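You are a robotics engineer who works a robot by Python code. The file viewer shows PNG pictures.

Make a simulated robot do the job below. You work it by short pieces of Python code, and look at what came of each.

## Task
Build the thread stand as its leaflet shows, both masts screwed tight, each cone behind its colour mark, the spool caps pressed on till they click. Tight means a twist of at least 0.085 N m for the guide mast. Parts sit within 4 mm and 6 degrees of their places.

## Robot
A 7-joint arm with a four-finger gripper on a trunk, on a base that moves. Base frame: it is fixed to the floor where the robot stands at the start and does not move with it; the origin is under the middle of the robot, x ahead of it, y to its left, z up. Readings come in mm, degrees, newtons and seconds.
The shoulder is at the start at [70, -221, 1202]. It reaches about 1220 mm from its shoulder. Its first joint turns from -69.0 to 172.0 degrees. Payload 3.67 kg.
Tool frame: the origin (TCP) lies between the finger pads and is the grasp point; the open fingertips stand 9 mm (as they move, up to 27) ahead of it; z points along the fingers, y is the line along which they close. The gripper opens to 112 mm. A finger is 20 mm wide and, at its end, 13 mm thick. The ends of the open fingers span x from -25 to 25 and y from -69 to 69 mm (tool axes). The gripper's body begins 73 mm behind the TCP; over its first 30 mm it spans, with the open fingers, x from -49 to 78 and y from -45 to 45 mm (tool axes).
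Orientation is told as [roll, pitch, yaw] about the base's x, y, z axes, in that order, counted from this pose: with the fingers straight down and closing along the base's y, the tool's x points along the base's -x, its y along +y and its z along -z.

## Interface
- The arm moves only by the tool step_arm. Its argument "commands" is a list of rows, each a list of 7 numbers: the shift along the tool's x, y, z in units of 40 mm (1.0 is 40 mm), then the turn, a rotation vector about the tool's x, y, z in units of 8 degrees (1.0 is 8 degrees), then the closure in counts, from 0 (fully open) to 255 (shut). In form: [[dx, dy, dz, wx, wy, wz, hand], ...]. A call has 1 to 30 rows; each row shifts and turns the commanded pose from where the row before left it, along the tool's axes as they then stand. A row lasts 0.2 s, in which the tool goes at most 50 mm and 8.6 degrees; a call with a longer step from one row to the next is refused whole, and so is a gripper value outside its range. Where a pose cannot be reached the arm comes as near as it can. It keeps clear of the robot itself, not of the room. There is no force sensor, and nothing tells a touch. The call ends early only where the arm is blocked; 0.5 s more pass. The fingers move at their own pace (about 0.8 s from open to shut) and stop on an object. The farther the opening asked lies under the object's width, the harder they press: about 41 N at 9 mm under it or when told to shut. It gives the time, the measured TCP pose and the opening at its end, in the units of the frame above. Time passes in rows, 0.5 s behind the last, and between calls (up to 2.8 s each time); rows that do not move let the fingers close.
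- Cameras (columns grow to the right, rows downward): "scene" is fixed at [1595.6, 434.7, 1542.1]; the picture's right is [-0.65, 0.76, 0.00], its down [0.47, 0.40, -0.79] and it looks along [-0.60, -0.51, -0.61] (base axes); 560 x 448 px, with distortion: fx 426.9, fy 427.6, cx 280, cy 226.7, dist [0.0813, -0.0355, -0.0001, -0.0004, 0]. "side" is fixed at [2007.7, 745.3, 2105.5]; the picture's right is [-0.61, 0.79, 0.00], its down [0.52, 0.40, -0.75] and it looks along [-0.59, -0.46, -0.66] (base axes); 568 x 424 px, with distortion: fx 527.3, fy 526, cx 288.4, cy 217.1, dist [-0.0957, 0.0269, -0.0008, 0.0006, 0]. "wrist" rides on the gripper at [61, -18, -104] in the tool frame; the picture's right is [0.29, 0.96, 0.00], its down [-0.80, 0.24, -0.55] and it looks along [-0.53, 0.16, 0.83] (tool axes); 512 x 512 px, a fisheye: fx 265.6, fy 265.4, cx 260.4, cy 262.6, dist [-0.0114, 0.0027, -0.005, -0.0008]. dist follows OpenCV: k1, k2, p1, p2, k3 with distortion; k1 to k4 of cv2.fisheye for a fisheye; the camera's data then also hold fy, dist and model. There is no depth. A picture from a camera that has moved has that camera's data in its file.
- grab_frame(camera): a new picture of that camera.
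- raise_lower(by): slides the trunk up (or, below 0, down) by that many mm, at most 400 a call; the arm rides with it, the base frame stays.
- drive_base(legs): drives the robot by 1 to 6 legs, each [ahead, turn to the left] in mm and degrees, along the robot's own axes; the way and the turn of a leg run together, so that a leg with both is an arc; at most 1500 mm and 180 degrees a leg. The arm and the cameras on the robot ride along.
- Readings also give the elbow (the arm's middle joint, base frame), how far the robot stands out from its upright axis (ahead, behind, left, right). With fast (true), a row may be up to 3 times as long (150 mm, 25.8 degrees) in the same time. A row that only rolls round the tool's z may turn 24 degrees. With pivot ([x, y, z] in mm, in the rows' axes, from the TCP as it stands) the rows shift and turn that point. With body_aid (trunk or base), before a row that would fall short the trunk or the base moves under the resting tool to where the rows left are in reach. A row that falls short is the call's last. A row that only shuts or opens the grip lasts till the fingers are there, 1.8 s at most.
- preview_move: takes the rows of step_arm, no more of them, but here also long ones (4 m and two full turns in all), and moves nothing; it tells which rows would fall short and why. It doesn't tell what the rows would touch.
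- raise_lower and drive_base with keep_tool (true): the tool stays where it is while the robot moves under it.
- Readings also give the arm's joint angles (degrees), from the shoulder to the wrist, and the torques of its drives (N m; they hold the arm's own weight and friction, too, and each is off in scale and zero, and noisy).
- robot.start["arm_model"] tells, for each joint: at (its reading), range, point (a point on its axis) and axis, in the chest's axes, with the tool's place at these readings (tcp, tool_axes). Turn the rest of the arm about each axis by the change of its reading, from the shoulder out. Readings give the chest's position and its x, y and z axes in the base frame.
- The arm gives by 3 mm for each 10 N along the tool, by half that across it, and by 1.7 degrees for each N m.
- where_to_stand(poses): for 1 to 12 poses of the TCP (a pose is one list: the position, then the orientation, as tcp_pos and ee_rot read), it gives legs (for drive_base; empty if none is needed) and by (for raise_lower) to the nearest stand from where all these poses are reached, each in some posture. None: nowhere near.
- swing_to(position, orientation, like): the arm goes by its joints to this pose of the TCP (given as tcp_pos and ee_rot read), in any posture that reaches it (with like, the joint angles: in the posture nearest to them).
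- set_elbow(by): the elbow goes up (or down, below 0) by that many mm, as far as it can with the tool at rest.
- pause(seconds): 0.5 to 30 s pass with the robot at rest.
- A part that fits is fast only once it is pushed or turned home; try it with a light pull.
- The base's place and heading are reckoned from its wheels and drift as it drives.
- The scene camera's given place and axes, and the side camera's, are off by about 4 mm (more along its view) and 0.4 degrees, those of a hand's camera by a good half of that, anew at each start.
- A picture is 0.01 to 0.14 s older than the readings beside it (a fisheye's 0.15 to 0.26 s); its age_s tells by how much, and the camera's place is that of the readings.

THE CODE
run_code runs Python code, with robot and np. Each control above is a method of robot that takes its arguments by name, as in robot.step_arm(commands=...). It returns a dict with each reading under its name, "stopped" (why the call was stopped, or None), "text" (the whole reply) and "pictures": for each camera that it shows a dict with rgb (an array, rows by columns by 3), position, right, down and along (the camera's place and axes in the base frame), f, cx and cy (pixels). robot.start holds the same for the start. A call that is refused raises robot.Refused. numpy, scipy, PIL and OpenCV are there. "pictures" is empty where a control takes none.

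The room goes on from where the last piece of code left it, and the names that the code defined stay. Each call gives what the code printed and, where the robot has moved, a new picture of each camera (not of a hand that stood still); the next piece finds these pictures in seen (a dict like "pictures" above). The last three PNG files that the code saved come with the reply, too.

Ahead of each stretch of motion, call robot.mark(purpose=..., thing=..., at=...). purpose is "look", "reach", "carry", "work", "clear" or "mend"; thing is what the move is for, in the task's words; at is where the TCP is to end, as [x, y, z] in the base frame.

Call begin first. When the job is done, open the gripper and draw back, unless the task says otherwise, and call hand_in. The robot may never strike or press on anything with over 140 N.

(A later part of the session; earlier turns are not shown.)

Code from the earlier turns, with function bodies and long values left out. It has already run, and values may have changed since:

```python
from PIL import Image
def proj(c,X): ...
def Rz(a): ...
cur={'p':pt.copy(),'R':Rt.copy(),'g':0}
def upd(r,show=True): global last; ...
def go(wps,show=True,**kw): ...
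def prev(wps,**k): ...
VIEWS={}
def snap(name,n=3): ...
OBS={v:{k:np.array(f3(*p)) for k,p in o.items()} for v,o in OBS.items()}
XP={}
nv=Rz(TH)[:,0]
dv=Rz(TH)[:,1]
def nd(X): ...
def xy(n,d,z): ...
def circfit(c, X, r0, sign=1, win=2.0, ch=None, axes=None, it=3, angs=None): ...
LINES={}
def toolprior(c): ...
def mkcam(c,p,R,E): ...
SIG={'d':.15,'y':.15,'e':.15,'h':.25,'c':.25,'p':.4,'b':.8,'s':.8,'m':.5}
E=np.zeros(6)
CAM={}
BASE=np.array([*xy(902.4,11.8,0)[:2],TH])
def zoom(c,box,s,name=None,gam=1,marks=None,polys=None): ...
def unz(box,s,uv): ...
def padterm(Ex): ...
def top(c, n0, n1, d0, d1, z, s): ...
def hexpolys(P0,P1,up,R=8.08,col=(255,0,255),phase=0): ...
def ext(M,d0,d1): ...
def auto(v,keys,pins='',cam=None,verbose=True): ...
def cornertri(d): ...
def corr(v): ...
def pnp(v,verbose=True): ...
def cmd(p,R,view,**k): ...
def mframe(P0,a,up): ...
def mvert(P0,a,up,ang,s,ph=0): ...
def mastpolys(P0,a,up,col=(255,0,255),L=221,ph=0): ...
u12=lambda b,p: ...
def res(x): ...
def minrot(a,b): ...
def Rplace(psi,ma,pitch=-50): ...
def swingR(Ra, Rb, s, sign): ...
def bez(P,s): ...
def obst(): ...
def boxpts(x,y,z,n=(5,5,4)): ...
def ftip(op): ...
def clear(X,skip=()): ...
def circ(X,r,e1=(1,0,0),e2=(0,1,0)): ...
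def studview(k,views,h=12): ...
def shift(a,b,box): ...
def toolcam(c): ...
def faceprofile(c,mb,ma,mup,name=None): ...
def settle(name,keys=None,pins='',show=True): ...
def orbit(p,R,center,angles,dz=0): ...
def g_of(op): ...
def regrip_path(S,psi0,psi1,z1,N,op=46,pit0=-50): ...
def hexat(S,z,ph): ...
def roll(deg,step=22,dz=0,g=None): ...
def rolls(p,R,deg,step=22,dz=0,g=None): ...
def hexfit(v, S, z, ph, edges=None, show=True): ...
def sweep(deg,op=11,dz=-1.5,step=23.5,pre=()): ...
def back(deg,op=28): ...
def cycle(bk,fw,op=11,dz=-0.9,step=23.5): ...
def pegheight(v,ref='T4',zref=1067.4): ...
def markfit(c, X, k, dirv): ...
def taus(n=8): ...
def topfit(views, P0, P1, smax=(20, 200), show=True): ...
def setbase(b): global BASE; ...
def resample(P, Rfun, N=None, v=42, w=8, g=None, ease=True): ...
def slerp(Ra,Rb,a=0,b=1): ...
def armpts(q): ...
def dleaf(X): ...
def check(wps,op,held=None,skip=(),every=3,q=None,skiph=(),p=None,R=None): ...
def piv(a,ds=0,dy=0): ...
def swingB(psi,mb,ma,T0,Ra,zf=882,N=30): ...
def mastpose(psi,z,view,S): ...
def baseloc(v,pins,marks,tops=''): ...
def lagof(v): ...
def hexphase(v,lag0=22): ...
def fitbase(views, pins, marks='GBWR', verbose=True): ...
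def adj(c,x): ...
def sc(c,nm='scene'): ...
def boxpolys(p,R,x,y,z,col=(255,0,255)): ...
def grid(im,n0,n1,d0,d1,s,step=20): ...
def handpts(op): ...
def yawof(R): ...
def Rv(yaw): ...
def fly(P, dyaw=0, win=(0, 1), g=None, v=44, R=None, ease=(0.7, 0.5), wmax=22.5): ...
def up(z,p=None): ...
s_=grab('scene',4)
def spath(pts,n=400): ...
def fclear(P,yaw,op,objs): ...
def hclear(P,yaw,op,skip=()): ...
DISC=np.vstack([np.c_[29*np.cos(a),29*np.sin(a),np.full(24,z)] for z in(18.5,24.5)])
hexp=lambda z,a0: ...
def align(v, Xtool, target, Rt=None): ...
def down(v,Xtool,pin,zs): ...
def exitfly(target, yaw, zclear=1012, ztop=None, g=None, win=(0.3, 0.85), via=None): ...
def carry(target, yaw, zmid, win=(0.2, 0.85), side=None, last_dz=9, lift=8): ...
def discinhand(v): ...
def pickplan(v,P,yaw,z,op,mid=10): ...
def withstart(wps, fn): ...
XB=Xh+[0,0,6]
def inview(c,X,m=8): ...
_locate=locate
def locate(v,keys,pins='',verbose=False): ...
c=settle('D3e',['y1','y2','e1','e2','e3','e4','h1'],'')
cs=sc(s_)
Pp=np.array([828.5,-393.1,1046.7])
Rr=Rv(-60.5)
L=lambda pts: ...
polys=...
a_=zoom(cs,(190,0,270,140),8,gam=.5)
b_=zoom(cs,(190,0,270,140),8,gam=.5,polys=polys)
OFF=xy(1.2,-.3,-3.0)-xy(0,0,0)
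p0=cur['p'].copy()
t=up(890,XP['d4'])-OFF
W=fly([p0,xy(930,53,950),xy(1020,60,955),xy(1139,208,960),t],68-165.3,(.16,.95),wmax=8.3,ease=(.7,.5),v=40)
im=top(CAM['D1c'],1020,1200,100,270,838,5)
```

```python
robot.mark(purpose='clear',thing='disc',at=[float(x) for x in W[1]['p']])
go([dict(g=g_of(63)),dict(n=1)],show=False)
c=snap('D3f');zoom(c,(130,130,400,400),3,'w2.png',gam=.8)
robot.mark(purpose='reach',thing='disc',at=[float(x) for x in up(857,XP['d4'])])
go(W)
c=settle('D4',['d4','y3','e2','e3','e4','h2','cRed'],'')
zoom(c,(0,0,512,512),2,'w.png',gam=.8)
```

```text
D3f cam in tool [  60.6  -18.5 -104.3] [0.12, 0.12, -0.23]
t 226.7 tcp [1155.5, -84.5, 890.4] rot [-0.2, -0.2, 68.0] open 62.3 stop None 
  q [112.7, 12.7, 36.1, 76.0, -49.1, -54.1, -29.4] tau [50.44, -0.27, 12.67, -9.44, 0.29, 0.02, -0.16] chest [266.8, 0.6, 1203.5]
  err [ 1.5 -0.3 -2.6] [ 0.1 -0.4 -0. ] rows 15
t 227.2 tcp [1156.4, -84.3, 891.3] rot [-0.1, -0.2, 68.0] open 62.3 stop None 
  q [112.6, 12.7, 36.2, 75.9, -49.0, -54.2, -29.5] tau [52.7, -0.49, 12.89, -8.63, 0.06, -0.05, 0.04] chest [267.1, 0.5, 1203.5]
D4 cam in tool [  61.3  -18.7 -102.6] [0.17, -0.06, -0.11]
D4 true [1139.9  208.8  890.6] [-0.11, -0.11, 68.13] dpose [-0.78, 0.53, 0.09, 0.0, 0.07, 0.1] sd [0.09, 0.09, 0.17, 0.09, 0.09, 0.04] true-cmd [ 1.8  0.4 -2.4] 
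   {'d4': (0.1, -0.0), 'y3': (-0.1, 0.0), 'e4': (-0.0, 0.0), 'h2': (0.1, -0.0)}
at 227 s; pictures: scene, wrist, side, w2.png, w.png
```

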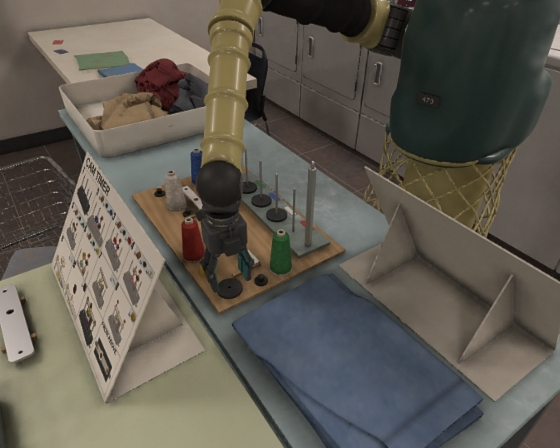

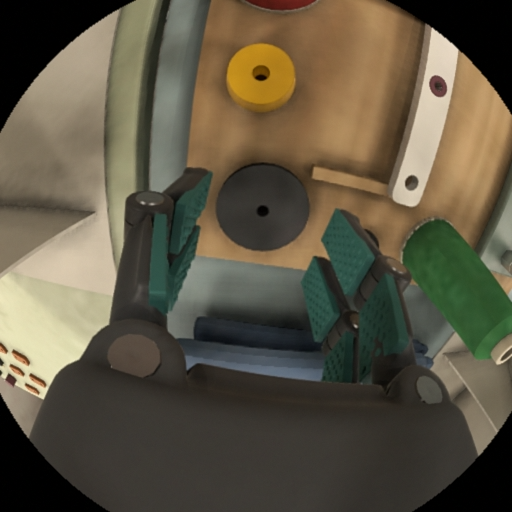

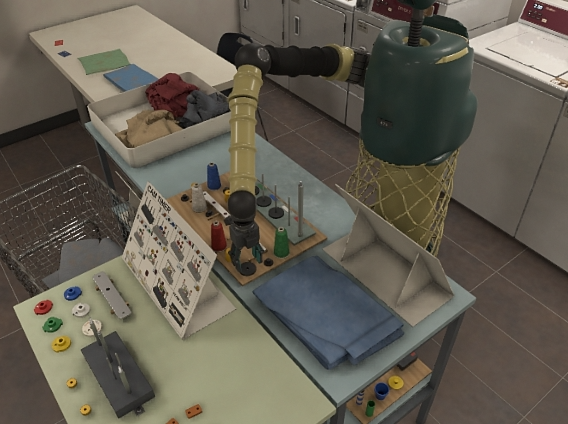

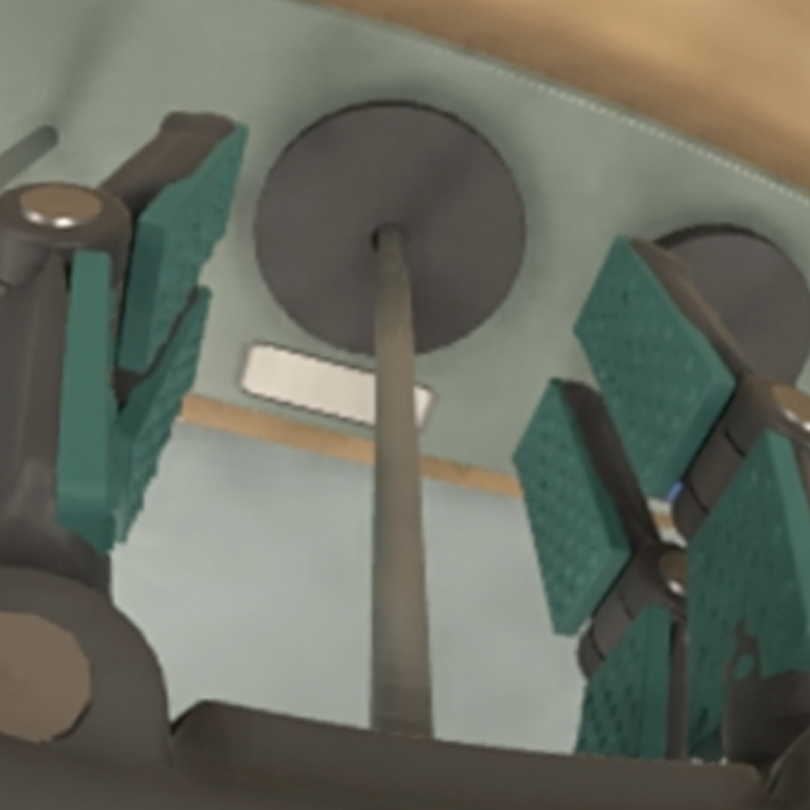

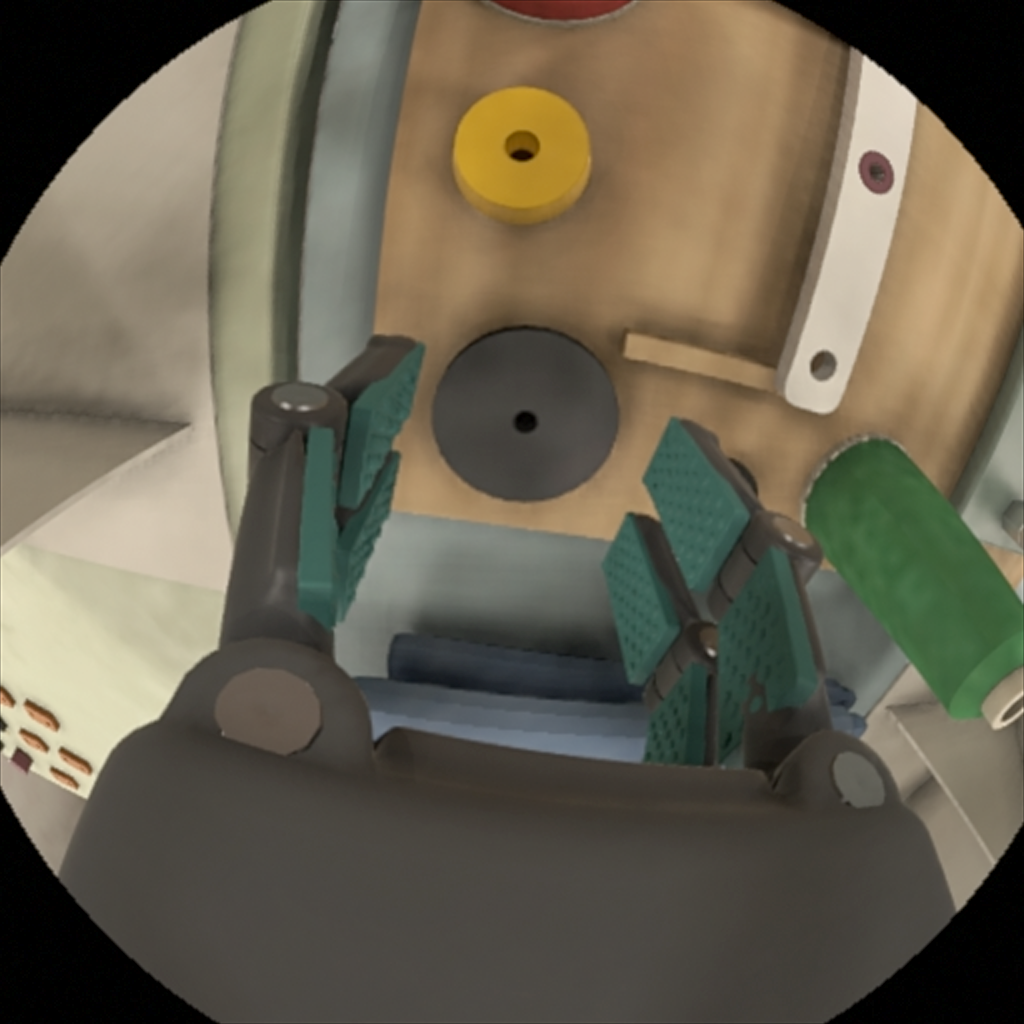

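```python
A=pickplan('D4',XP['d4'],68,856.8,50.5,mid=12)
OFF=xy(1.8,.3,-3.6)-xy(0,0,0)
W=withstart(A,lambda:carry(up(983.5+25,XP['pR']),74,1035,last_dz=7,side=nv*30-dv*15))
check(A[:2]+W,57,DISC,every=2)
go(A[:2],show=False)
robot.mark(purpose='carry',thing='disc',at=[float(x) for x in up(910,XP['pR'])])
c=snap('D4b');print(last['tcp_pos'])
go(A[3:]+W)
ALLK=['y1','y2','y3','y4','e1','e2','e3','e4','h1','h2','cGreen','cBlue','cRed','cWhite']
c=settle('D4c',ALLK,'')
Xh,r,e=discinhand('D4c');XB=Xh+[0,0,6];print(Xh,r,e,'hole bottom',nd(c['Tp']+c['TR']@XB),'pin',nd(XP['pR']))
auto('D4c',[],'GBW',cam=c);[LINES.pop(('D4c',k),None) for k in 'GBW']
zoom(c,(0,0,512,512),2,'w.png',gam=.8,polys=[(np.array([XP['b'+k],XP['p'+k]]),(255,0,255)) for k in 'GBWR'])
```

```text
0 [1138.  208.  871.] [ 0.  0. 68.] step 22 0.2 q [111.  12.  36.  75. -49. -53. -29.] hand (42, 'cRed') held (85, 'cGreen') arm (93, 'cGreen') elbow z 1361.0
2 [1138.  208.  867.] [ 0.  0. 68.] step 8 0.0 q [111.  12.  36.  75. -49. -53. -29.] hand (40, 'cRed') held (85, 'cGreen') arm (90, 'cGreen') elbow z 1359.0
4 [1134.  206.  942.] [ 0.  0. 68.] step 44 0.1 q [116.  14.  37.  78. -48. -57. -30.] hand (63, 'cGreen') held (82, 'cGreen') arm (144, 'cGreen') elbow z 1404.0
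6 [1091.  188. 1011.] [ 0.  0. 70.] step 43 1.1 q [124.  17.  37.  87. -48. -59. -29.] hand (49, 'cGreen') held (58, 'cGreen') arm (141, 'mastB') elbow z 1463.0
8 [1012.  157. 1029.] [ 0.  0. 73.] step 44 1.1 q [132.  21.  36. 101. -50. -55. -25.] hand (45, 'mastB') held (60, 'cGreen') arm (97, 'mastB') elbow z 1509.0
10 [ 928.  132. 1025.] [ 0.  0. 74.] step 44 0.3 q [137.  22.  34. 114. -53. -50. -19.] hand (14, 'mastB') held (21, 'pinR') arm (70, 'mastB') elbow z 1541.0
12 [ 907.  132. 1012.] [ 0.  0. 74.] step 7 0.0 q [137.  22.  33. 117. -54. -47. -16.] hand (6, 'mastB') held (27, 'mastB') arm (57, 'mastB') elbow z 1545.0
min joint margin 27 hand (6, 'mastB') held (21, 'pinR') arm (57, 'mastB') leaflet 101.0
D4b cam in tool [  60.   -18.1 -102.9] [0.2, -0.07, -0.11]
[1156.0, -86.8, 857.0]
t 231.9 tcp [911.8, -100.1, 1006.0] rot [0.2, 0.1, 73.8] open 56.8 stop None 
  q [137.1, 21.7, 33.2, 116.7, -54.8, -47.1, -15.8] tau [37.39, -3.55, 12.45, -6.97, 0.17, -0.09, 0.11] chest [267.7, -1.2, 1203.1]
  err [ 0.6 -0.2 -6.1] [ 0.  -0.  -0.2] rows 13
t 232.4 tcp [911.8, -99.9, 1006.3] rot [0.2, 0.0, 73.8] open 56.8 stop None 
  q [137.1, 21.7, 33.2, 116.7, -54.8, -47.1, -15.8] tau [36.96, -5.13, 13.0, -7.73, 0.2, 0.03, 0.0] chest [267.4, -1.2, 1203.1]
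D4c cam in tool [  61.6  -18.6 -104.1] [0.08, -0.02, -0.14]
D4c true [ 906.7  132.  1007.9] [0.09, 0.07, 73.89] dpose [-1.1, 0.36, 1.65, -0.05, -0.04, 0.04] sd [0.27, 0.36, 0.38, 0.09, 0.08, 0.06] true-cmd [-0.4 -0.3 -4.2] 
   {'y3': (-0.0, -0.1), 'e3': (-0.1, -0.0), 'e4': (-0.0, -0.0), 'h2': (0.0, 0.1), 'cGreen': (0.2, 0.2)}
[-0.6 -0.3 19.2] 3.7400702028521566 29.000041171881342 hole bottom [907.  132.6 982.7] pin [908.9 132.5 976.4]

B [-1.4 -0.7 -0.5 -0.6 -0.6 -0.6] 5
W [ 0.1 -0.3 -0.3 -0.4 -0.4 -0.4 -0.4 -0.5 -0.5 -0.5 -0.5 -0.5 -0.6 -1.1] 12
at 232 s; pictures: scene, wrist, side, w.png
```

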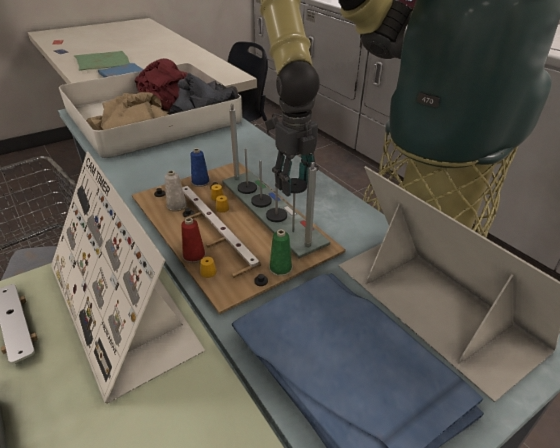

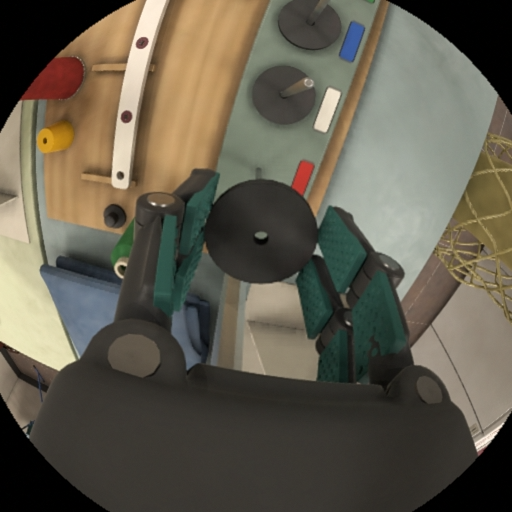

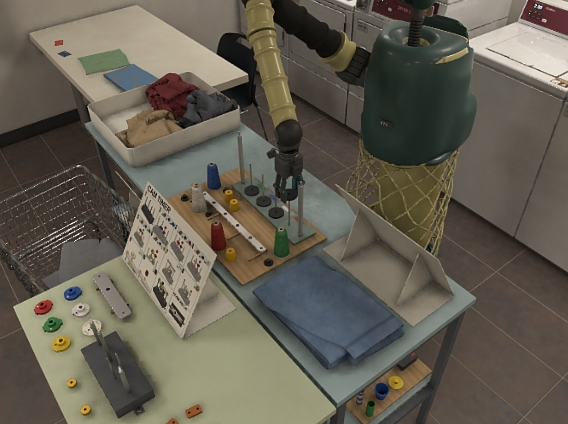

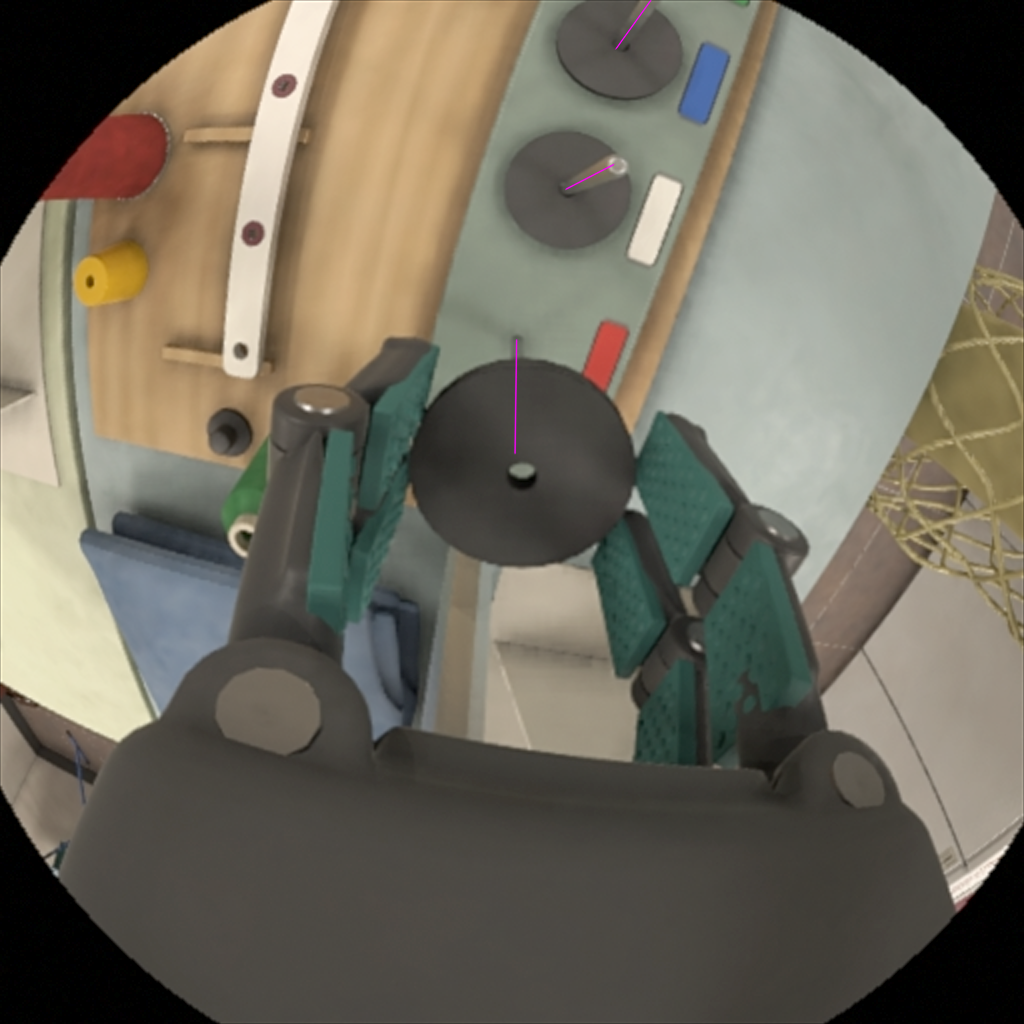

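```python
print(SIG)
def topfit(c,k):
    X,r,e=circfit(c,XP['p'+k],2.6,-1,1.3);return X,r,e
print(topfit(c,'W'),XP['pW'])
for k in 'BW': print(k,nd(markfit(c,XP['m'+k].copy(),k,Rz(BASE[2])[:,1])[0]),nd(XP['m'+k]))
def locall(v,keys,pins,marks,tops=''):
    c=locate(v,keys,'')
    for it in range(2):
        auto(v,[],pins,cam=c,verbose=False)
        for k in marks:
            X,a=markfit(c,XP['m'+k].copy(),k,Rz(BASE[2])[:,1]);OBS[v]['m'+k]=proj(c,X)[0]
        for k in tops: OBS[v]['p'+k]=proj(c,topfit(c,k)[0])[0]
        c=pnp(v,it==1)
    return c
c=locall('D4c',['y3','e3','e4','h2'],'W','BW','W')
print('hole bottom',nd(c['Tp']+c['TR']@XB),'pin',nd(XP['pR']))
zoom(c,(240,40,360,200),7,'w.png',gam=.8,polys=[(circ(XP['pW'],2.2),(255,0,255)),(circ(XP['bR'],3),(255,0,255)),(circ(up(850,XP['bW']),29),(255,0,255))])
```

```text
{'d': 0.15, 'y': 0.15, 'e': 0.15, 'h': 0.25, 'c': 0.25, 'p': 0.4, 'b': 0.8, 's': 0.8, 'm': 0.5, 't': 0.15}
(array([ 889.9, -176.7,  976.4]), np.float64(2.2113215574799274), np.float64(0.044754142885731964)) [ 890.8 -176.9  976.4]
B [859.7 -26.9 844.2] [860.7 -26.2 844.2]
W [861.7  53.3 844.2] [862.9  53.8 844.2]
D4c true [ 907.   131.9 1007.7] [0.11, 0.04, 73.88] dpose [-0.85, 0.23, 1.44, -0.02, -0.02, 0.03] sd [0.32, 0.35, 0.51, 0.09, 0.09, 0.07] true-cmd [-0.1 -0.3 -4.4] 
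   {'y3': (-0.1, 0.0), 'e3': (-0.0, -0.1), 'e4': (0.0, 0.0), 'h2': (0.1, 0.2)}
D4c true [ 907.4  131.9 1007.1] [0.11, -0.0, 73.88] dpose [-0.46, 0.12, 0.78, 0.02, -0.03, 0.02] sd [0.21, 0.13, 0.36, 0.06, 0.07, 0.04] true-cmd [ 0.3 -0.3 -5. ] 
   {'y3': (-0.2, 0.1), 'e3': (0.1, -0.3), 'e4': (0.1, 0.0), 'h2': (0.2, 0.3), 'mB': (-0.3, 0.1), 'mW': (-0.4, 0.1), 'pW': (-0.3, -0.2), 'LW': 0.02}
hole bottom [907.7 132.5 981.8] pin [908.9 132.5 976.4]
at 232 s; pictures: w.png
```

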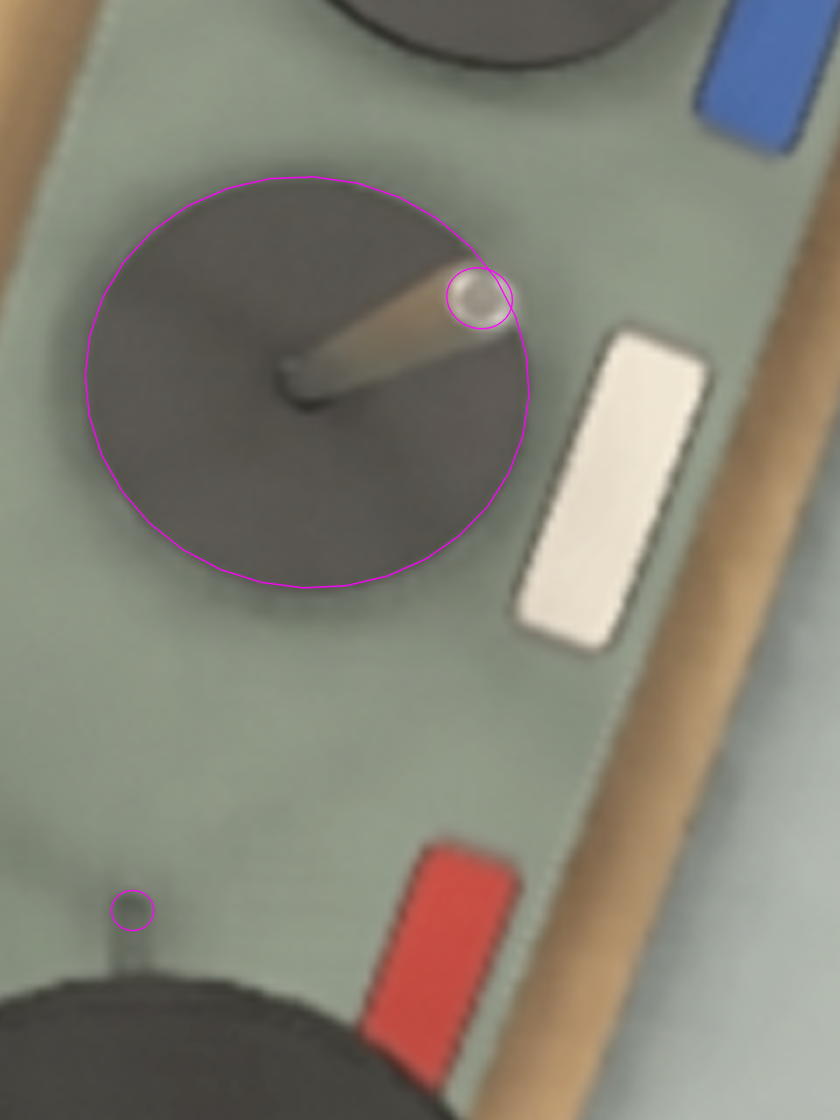

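```python
w=align('D4c',XB,up(978.3,XP['pR']),Rv(73.9));w['n']=2
go([w])
settle('D4d',show=False)
c=locall('D4d',['y3','e3','e4','h2'],'W','BW','W')
print('hole bottom',nd(c['Tp']+c['TR']@XB),'pin',nd(XP['pR']))
tc=toolcam(VIEWS['D4d'])
a_=zoom(tc,(230,205,295,270),10,gam=.6,polys=[(circ(Xh,3.5),(255,0,255)),(circ(Xh+[0,0,6],3.5),(0,255,255))])
b_=zoom(c,(230,205,295,270),10,gam=.6,polys=[(circ(XP['pR'],2.2),(255,0,255))])
Image.fromarray(np.hstack([a_,b_])).save('w.png')
```

```text
t 233.3 tcp [913.9, -98.9, 1002.5] rot [0.2, 0.0, 73.8] open 56.8 stop None 
  q [136.7, 21.5, 33.0, 116.5, -55.0, -46.8, -15.8] tau [38.16, -2.96, 11.47, -7.16, 0.13, -0.07, -0.1] chest [267.5, -1.2, 1203.1]
  err [ 1.5  1.3 -6.1] [ 0.2  0.1 -0.2] rows 2
D4d cam in tool [  61.4  -18.6 -105.2] [0.09, 0.16, -0.12]
D4d true [ 908.6  132.4 1004.3] [0.16, 0.09, 73.91] dpose [-1.08, -0.43, 1.05, -0.05, -0.04, 0.02] sd [0.33, 0.37, 0.49, 0.09, 0.09, 0.07] true-cmd [ 0.3  0.2 -4.3] 
   {'y3': (-0.1, 0.1), 'e3': (-0.0, -0.0), 'e4': (0.1, -0.1), 'h2': (0.1, 0.0)}
D4d true [ 909.1  132.3 1003.6] [0.19, 0.01, 73.91] dpose [-0.56, -0.69, 0.33, 0.04, -0.04, 0.02] sd [0.21, 0.12, 0.37, 0.06, 0.08, 0.04] true-cmd [ 0.8  0.1 -5. ] 
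   {'y3': (-0.3, 0.2), 'e3': (0.1, -0.3), 'e4': (0.2, -0.1), 'h2': (0.2, 0.2), 'mB': (-0.5, 0.1), 'mW': (-0.7, 0.1), 'pW': (-0.2, -0.1), 'LW': 0.01}
hole bottom [909.4 132.9 978.3] pin [908.9 132.5 976.4]
at 234 s; pictures: scene, wrist, side, w.png
```

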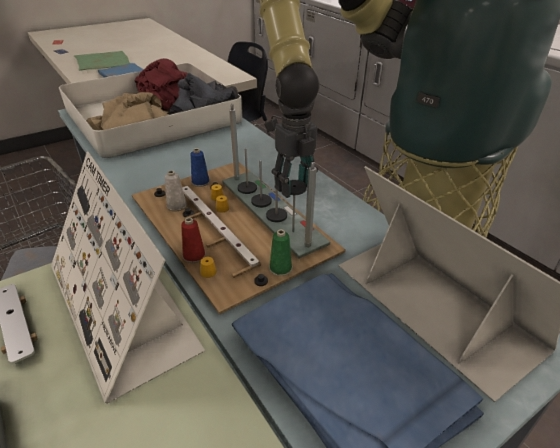

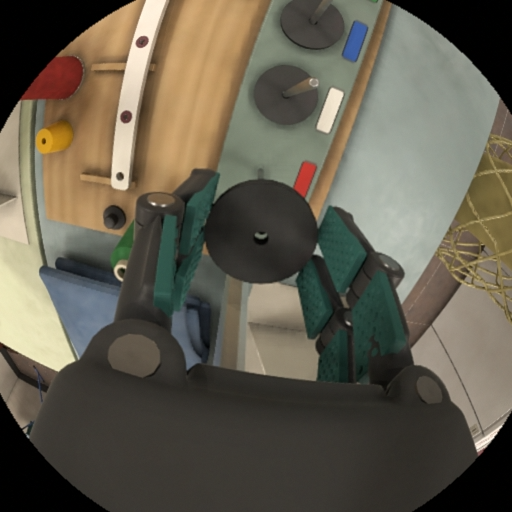

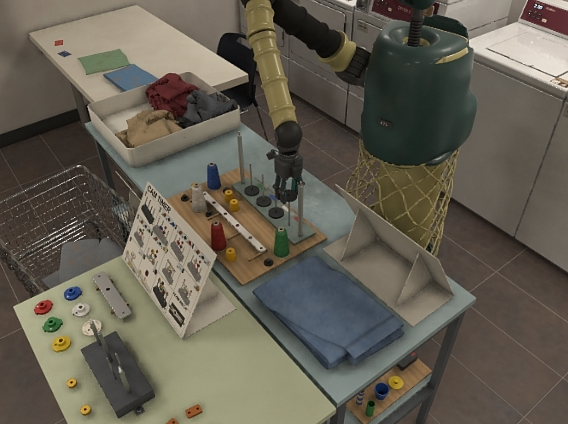

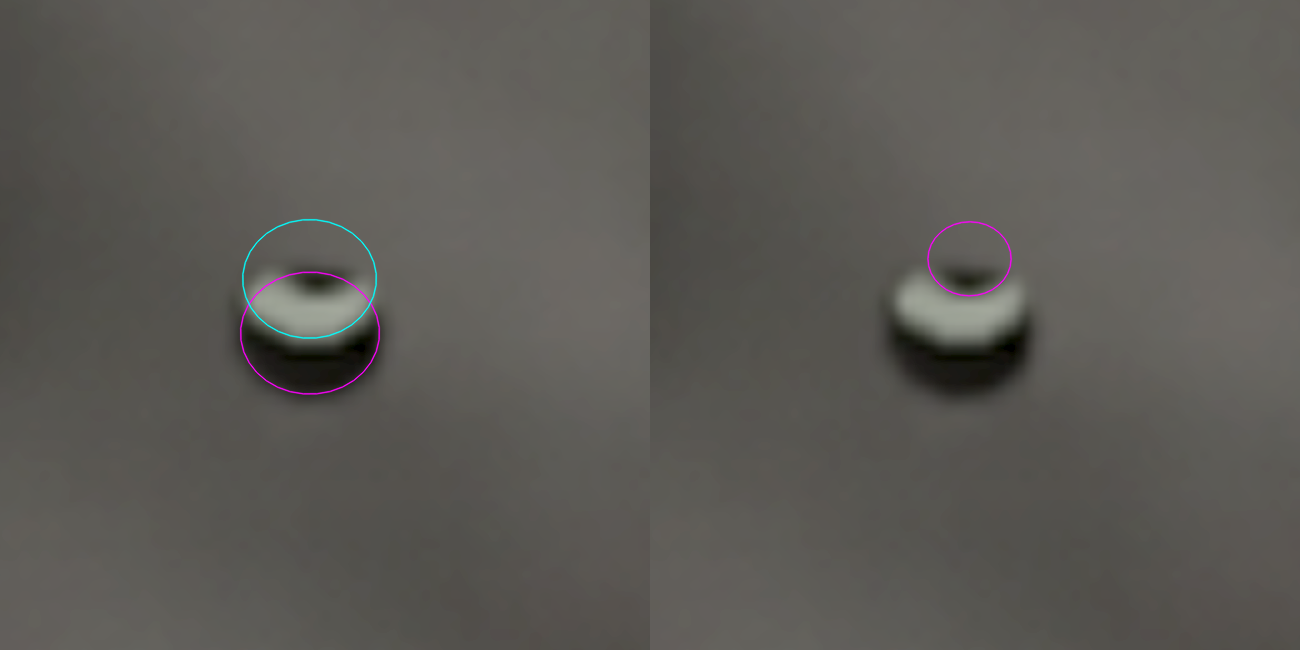

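```python
W=down('D4d',XB,XP['pR'],[976.3,973.5,969,960,940,915,895,884.5])
go(W)
settle('D4e',show=False)
c=locall('D4e',['y3','e3','e4','h2'],'W','W','')
zoom(c,(0,0,512,512),2,'w.png',gam=.8)
```

```text
t 236.3 tcp [913.3, -100.2, 910.0] rot [-0.3, -0.1, 73.8] open 56.8 stop None 
  q [130.4, 17.1, 28.6, 116.4, -61.2, -37.4, -10.9] tau [40.21, -2.8, 10.36, -4.23, 0.2, 0.01, 0.1] chest [267.7, -0.8, 1201.4]
  err [ 1.5  0.2 -4.8] [ 0.2 -0.3 -0.2] rows 8
D4e cam in tool [  60.6  -16.4 -104.5] [0.12, 0.12, -0.18]
D4e true [907.8 132.7 910.9] [-0.34, -0.05, 73.93] dpose [-0.3, 0.22, 0.81, 0.0, -0.02, 0.02] sd [0.46, 0.27, 0.58, 0.1, 0.1, 0.09] true-cmd [ 0.1  0.8 -3.9] 
   {'e4': (-0.0, -0.1), 'h2': (0.1, 0.2)}
D4e true [908.4 132.8 910.3] [-0.33, -0.1, 73.92] dpose [0.22, 0.22, 0.24, 0.06, -0.02, 0.01] sd [0.28, 0.14, 0.31, 0.07, 0.08, 0.05] true-cmd [ 0.6  0.9 -4.4] 
   {'e4': (-0.0, -0.1), 'h2': (0.1, 0.4), 'mW': (-0.5, -0.1), 'LW': 0.01}
at 237 s; pictures: scene, wrist, side, w.png
```

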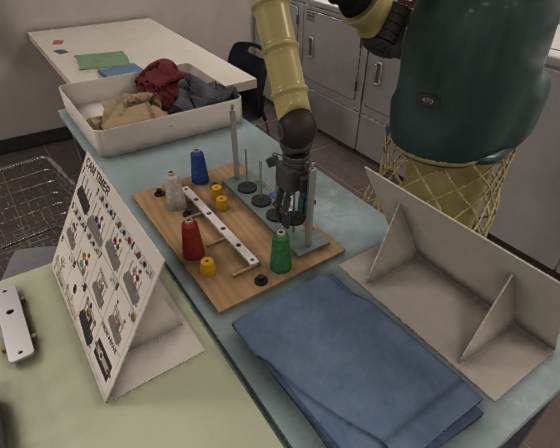

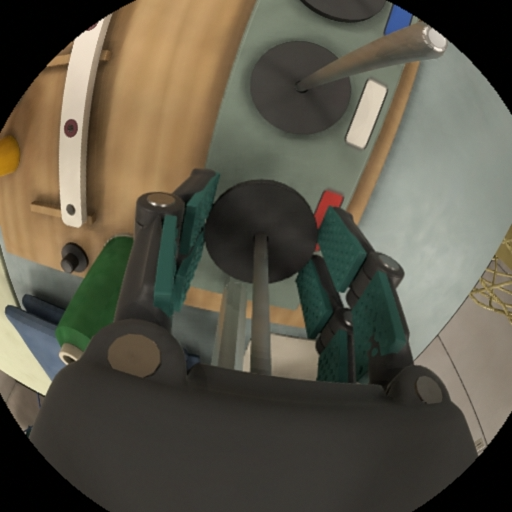

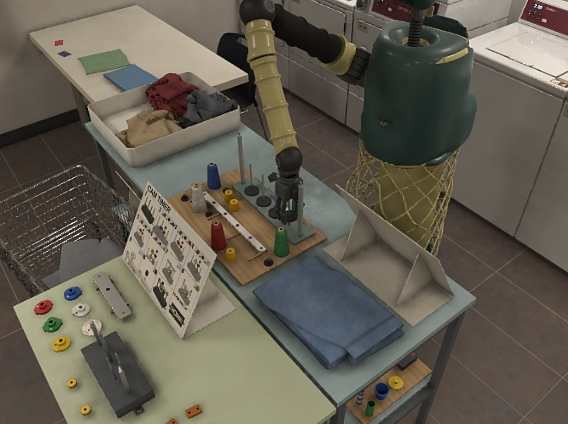

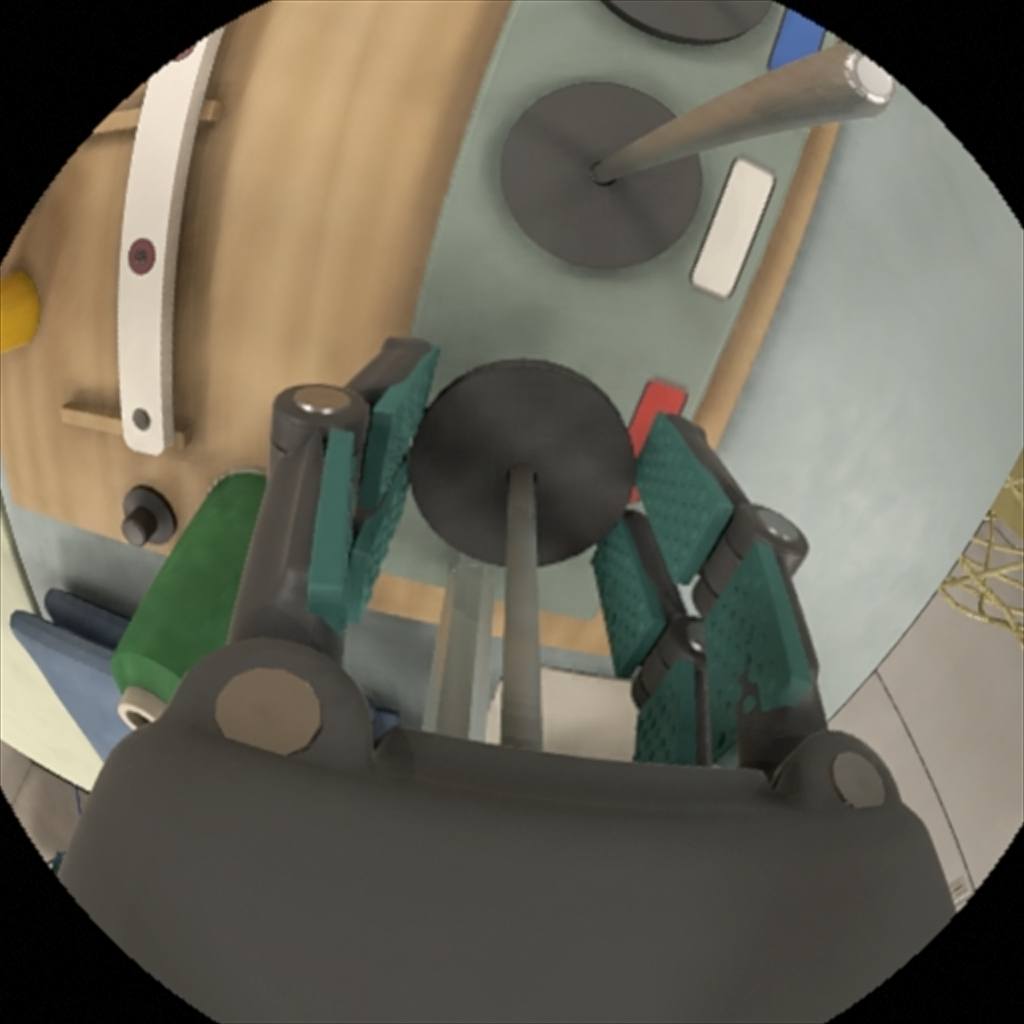

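```python
OFF=xy(1.4,.4,-3.0)-xy(0,0,0)
p0=cur['p'].copy();t=up(912,XP['y3'])-OFF
a=up(1000,p0-dv*3)
W=[dict(p=p0+(a-p0)*u,n=1) for u in(.25,.62,1)]+fly([a,up(1040,a),xy(1020,128,1030),up(1000,t),t],0,g=g_of(44),ease=(.8,.5),v=42)
check(W,62,every=1,skip=())
robot.mark(purpose='clear',thing='disc',at=[float(x) for x in a])
go([dict(g=g_of(62)),dict(n=1)],show=False)
c=snap('D4f');zoom(c,(130,130,400,400),3,'w2.png',gam=.8)
```

```text
0 [908. 131. 936.] [-0.  0. 74.] step 21 0.0 q [132.  18.  30. 117. -59. -40. -13.] hand (7, 'mastB') held (999, '') arm (5, 'mastB') elbow z 1514.0
1 [908. 130. 968.] [-0.  0. 74.] step 32 0.0 q [135.  20.  31. 117. -57. -43. -14.] hand (8, 'mastB') held (999, '') arm (23, 'mastB') elbow z 1528.0
2 [ 908.  129. 1000.] [-0.  0. 74.] step 32 0.0 q [137.  21.  32. 117. -55. -46. -16.] hand (9, 'mastB') held (999, '') arm (49, 'mastB') elbow z 1540.0
3 [ 931.  129. 1021.] [-0.  0. 74.] step 31 0.0 q [137.  22.  33. 114. -54. -49. -19.] hand (13, 'mastB') held (999, '') arm (67, 'mastB') elbow z 1539.0
4 [ 972.  129. 1024.] [-0.  0. 74.] step 41 0.0 q [135.  23.  34. 108. -53. -52. -23.] hand (27, 'pinR') held (999, '') arm (81, 'mastB') elbow z 1524.0
5 [1013.  129. 1019.] [-0.  0. 74.] step 42 0.0 q [132.  23.  34. 103. -52. -54. -27.] hand (55, 'mastB') held (999, '') arm (99, 'mastB') elbow z 1505.0
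6 [1053.  129. 1009.] [-0.  0. 74.] step 42 0.0 q [129.  22.  35.  97. -51. -55. -30.] hand (55, 'cGreen') held (999, '') arm (120, 'mastB') elbow z 1484.0
7 [1092.  129.  993.] [-0.  0. 74.] step 42 0.0 q [125.  22.  35.  91. -51. -57. -33.] hand (37, 'cRed') held (999, '') arm (144, 'mastB') elbow z 1460.0
8 [1126.  130.  970.] [-0.  0. 74.] step 41 0.0 q [121.  21.  36.  85. -51. -57. -36.] hand (24, 'cRed') held (999, '') arm (147, 'cRed') elbow z 1432.0
9 [1149.  130.  935.] [-0.  0. 74.] step 41 0.0 q [117.  20.  36.  81. -51. -57. -38.] hand (31, 'cRed') held (999, '') arm (113, 'cRed') elbow z 1402.0
10 [1152.  130.  915.] [-0.  0. 74.] step 21 0.0 q [116.  20.  35.  80. -51. -56. -38.] hand (31, 'cRed') held (999, '') arm (93, 'cRed') elbow z 1390.0
min joint margin 27 hand (7, 'mastB') held (999, '') arm (5, 'mastB') leaflet 102.0
D4f cam in tool [  61.1  -16.8 -104.4] [0.13, 0.11, -0.13]
at 238 s; pictures: scene, wrist, side, w2.png
```

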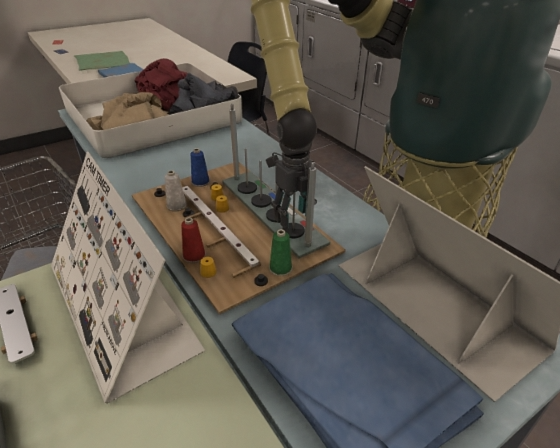

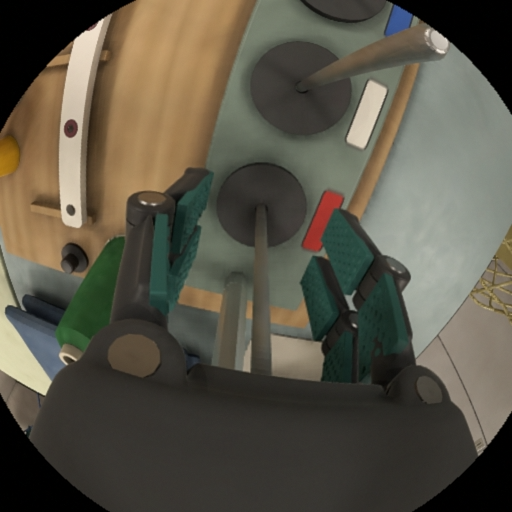

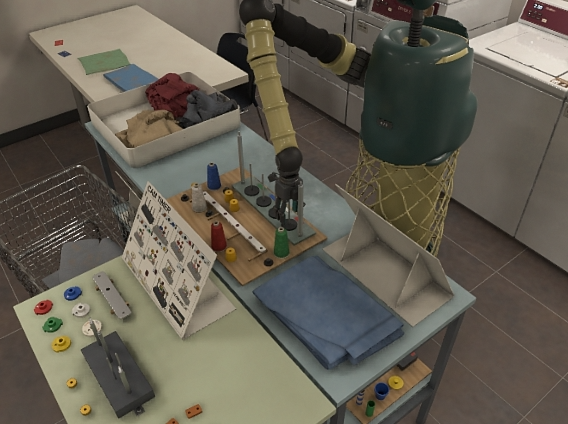

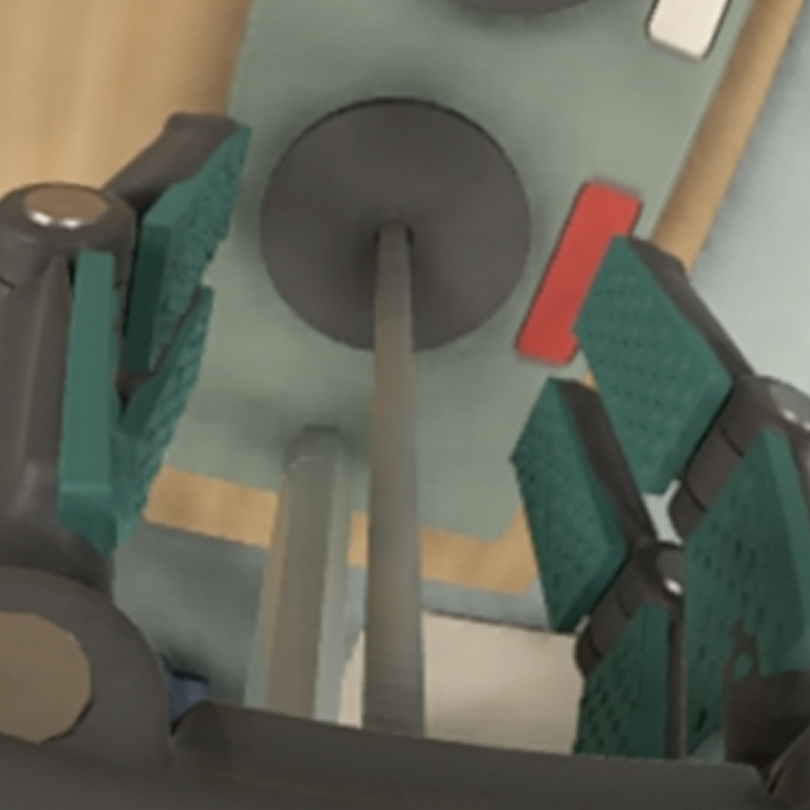

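```python
robot.mark(purpose='reach',thing='cone holder',at=[float(x) for x in up(881,XP['y3'])])
go(W)
c=settle('Y3',['y3','e2','e3','e4','h2','cRed'],'')
zoom(c,(0,0,512,512),2,'w.png',gam=.8)
```

```text
t 240.8 tcp [1150.4, -166.3, 913.1] rot [0.0, 0.2, 73.8] open 43.4 stop None 
  q [115.5, 19.5, 35.0, 79.4, -50.9, -55.4, -38.7] tau [51.17, -2.4, 14.36, -8.96, 0.01, -0.11, -0.03] chest [267.7, -0.6, 1201.5]
  err [ 2.6 -2.9 -1.9] [-0.   0.1 -0.2] rows 11
t 241.3 tcp [1150.2, -166.1, 913.0] rot [-0.1, 0.2, 73.8] open 43.4 stop None 
  q [115.6, 19.5, 35.0, 79.5, -51.0, -55.2, -38.6] tau [51.53, -2.11, 12.8, -9.07, 0.02, 0.05, -0.01] chest [267.8, -0.7, 1201.5]
Y3 cam in tool [  61.   -17.3 -102.4] [0.02, -0.02, -0.1]
Y3 true [1154.   128.7  912.6] [-0.07, 0.09, 73.93] dpose [-0.42, 0.75, 0.4, 0.13, 0.04, 0.1] sd [0.08, 0.07, 0.18, 0.06, 0.04, 0.05] true-cmd [ 2.  -1.4 -2.4] 
   {'y3': (0.1, 0.1), 'e3': (0.0, 0.0), 'e4': (-0.1, -0.1), 'cRed': (-0.1, -0.1)}
at 241 s; pictures: scene, wrist, side, w.png
```

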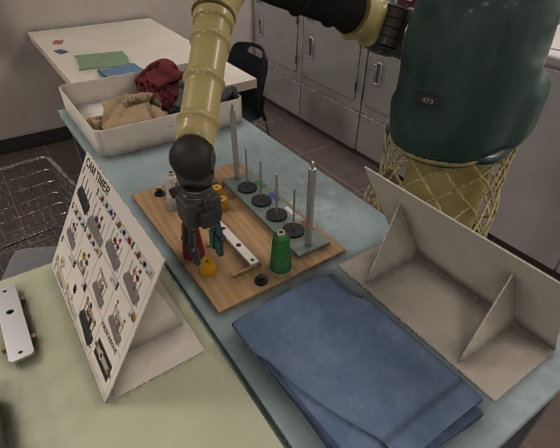

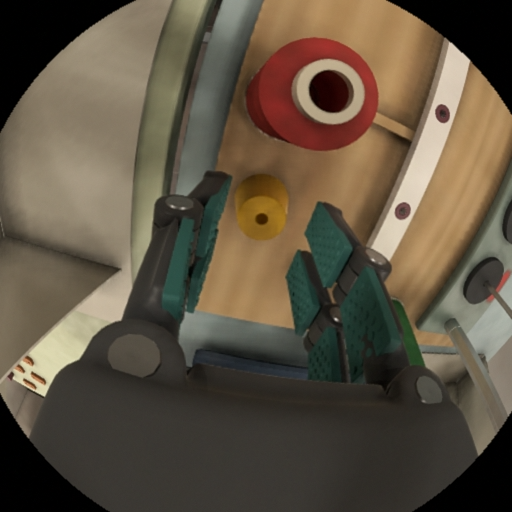

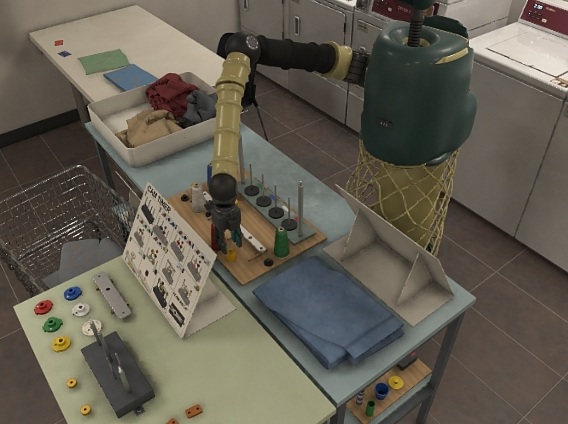

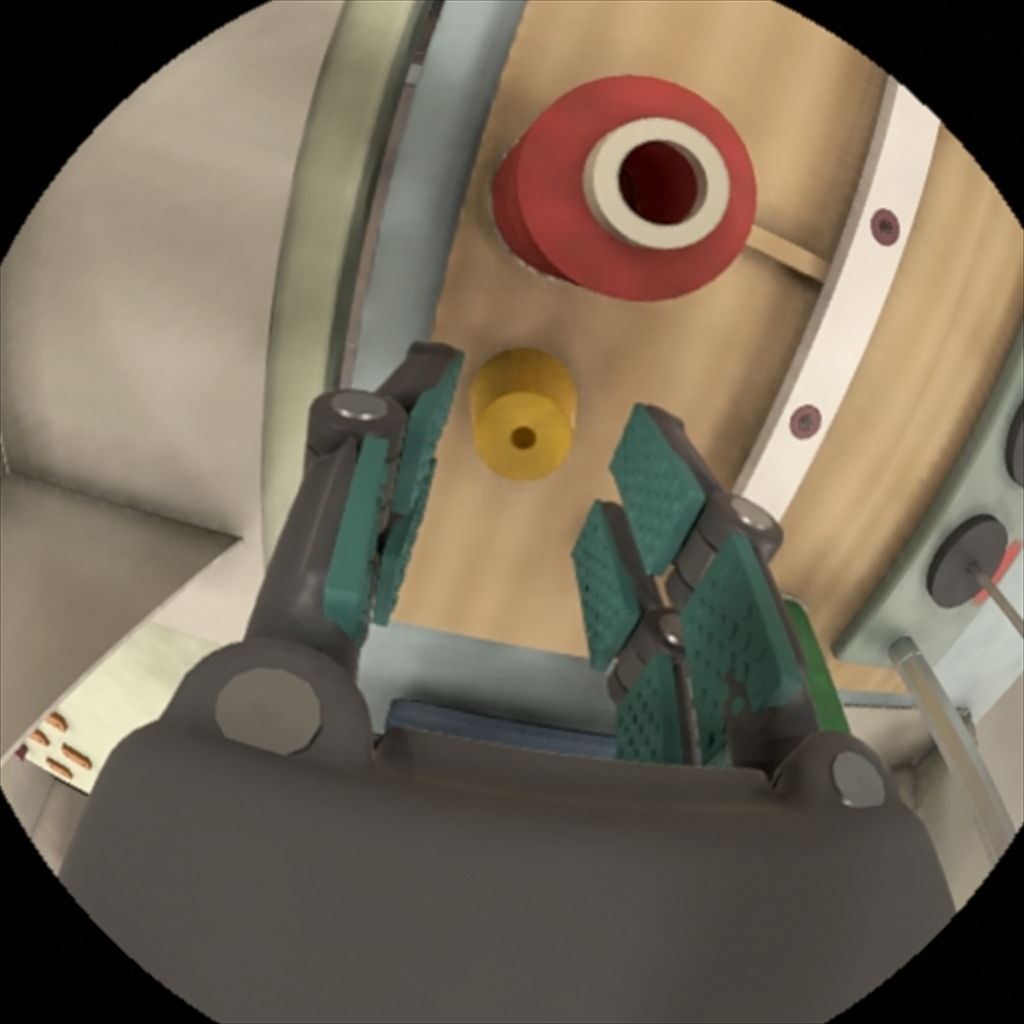

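```python
A=pickplan('Y3',XP['y3'],73.9,881.2,25.5,mid=12)
go(A[:2],show=False)
c=settle('Y3a',['y3','e3','e4','h2','cRed'],'',show=False)
go(A[3:],show=True)
c2=snap('Y3b')
a_=zoom(c,(180,150,350,330),4,gam=.8);b_=zoom(c2,(180,150,350,330),4,gam=.8)
Image.fromarray(np.hstack([a_,b_])).save('w.png')
```

```text
Y3a cam in tool [  61.3  -17.7 -103.5] [0.28, -0.1, -0.08]
Y3a true [1153.4  133.   880.7] [-0.18, -0.25, 73.99] dpose [0.28, 0.57, 0.07, 0.17, -0.02, 0.08] sd [0.08, 0.05, 0.11, 0.05, 0.03, 0.04] true-cmd [ 2.   1.  -2.9] 
   {'y3': (0.1, 0.1), 'e3': (0.0, 0.0), 'e4': (-0.1, -0.1), 'cRed': (-0.0, -0.1)}
t 243.3 tcp [1149.6, -161.1, 880.9] rot [-0.1, -0.2, 73.9] open 31.0 stop None 
  q [113.0, 19.3, 35.3, 78.9, -52.4, -53.3, -37.9] tau [49.82, -2.68, 13.99, -8.84, 0.2, -0.03, -0.05] chest [267.8, -0.7, 1201.7]
  err [ 2.   0.4 -2.7] [ 0.2 -0.1 -0.1] rows 2
Y3b cam in tool [  61.4  -17.8 -103.4] [0.21, -0.08, -0.09]
at 243 s; pictures: scene, wrist, side, w.png
```

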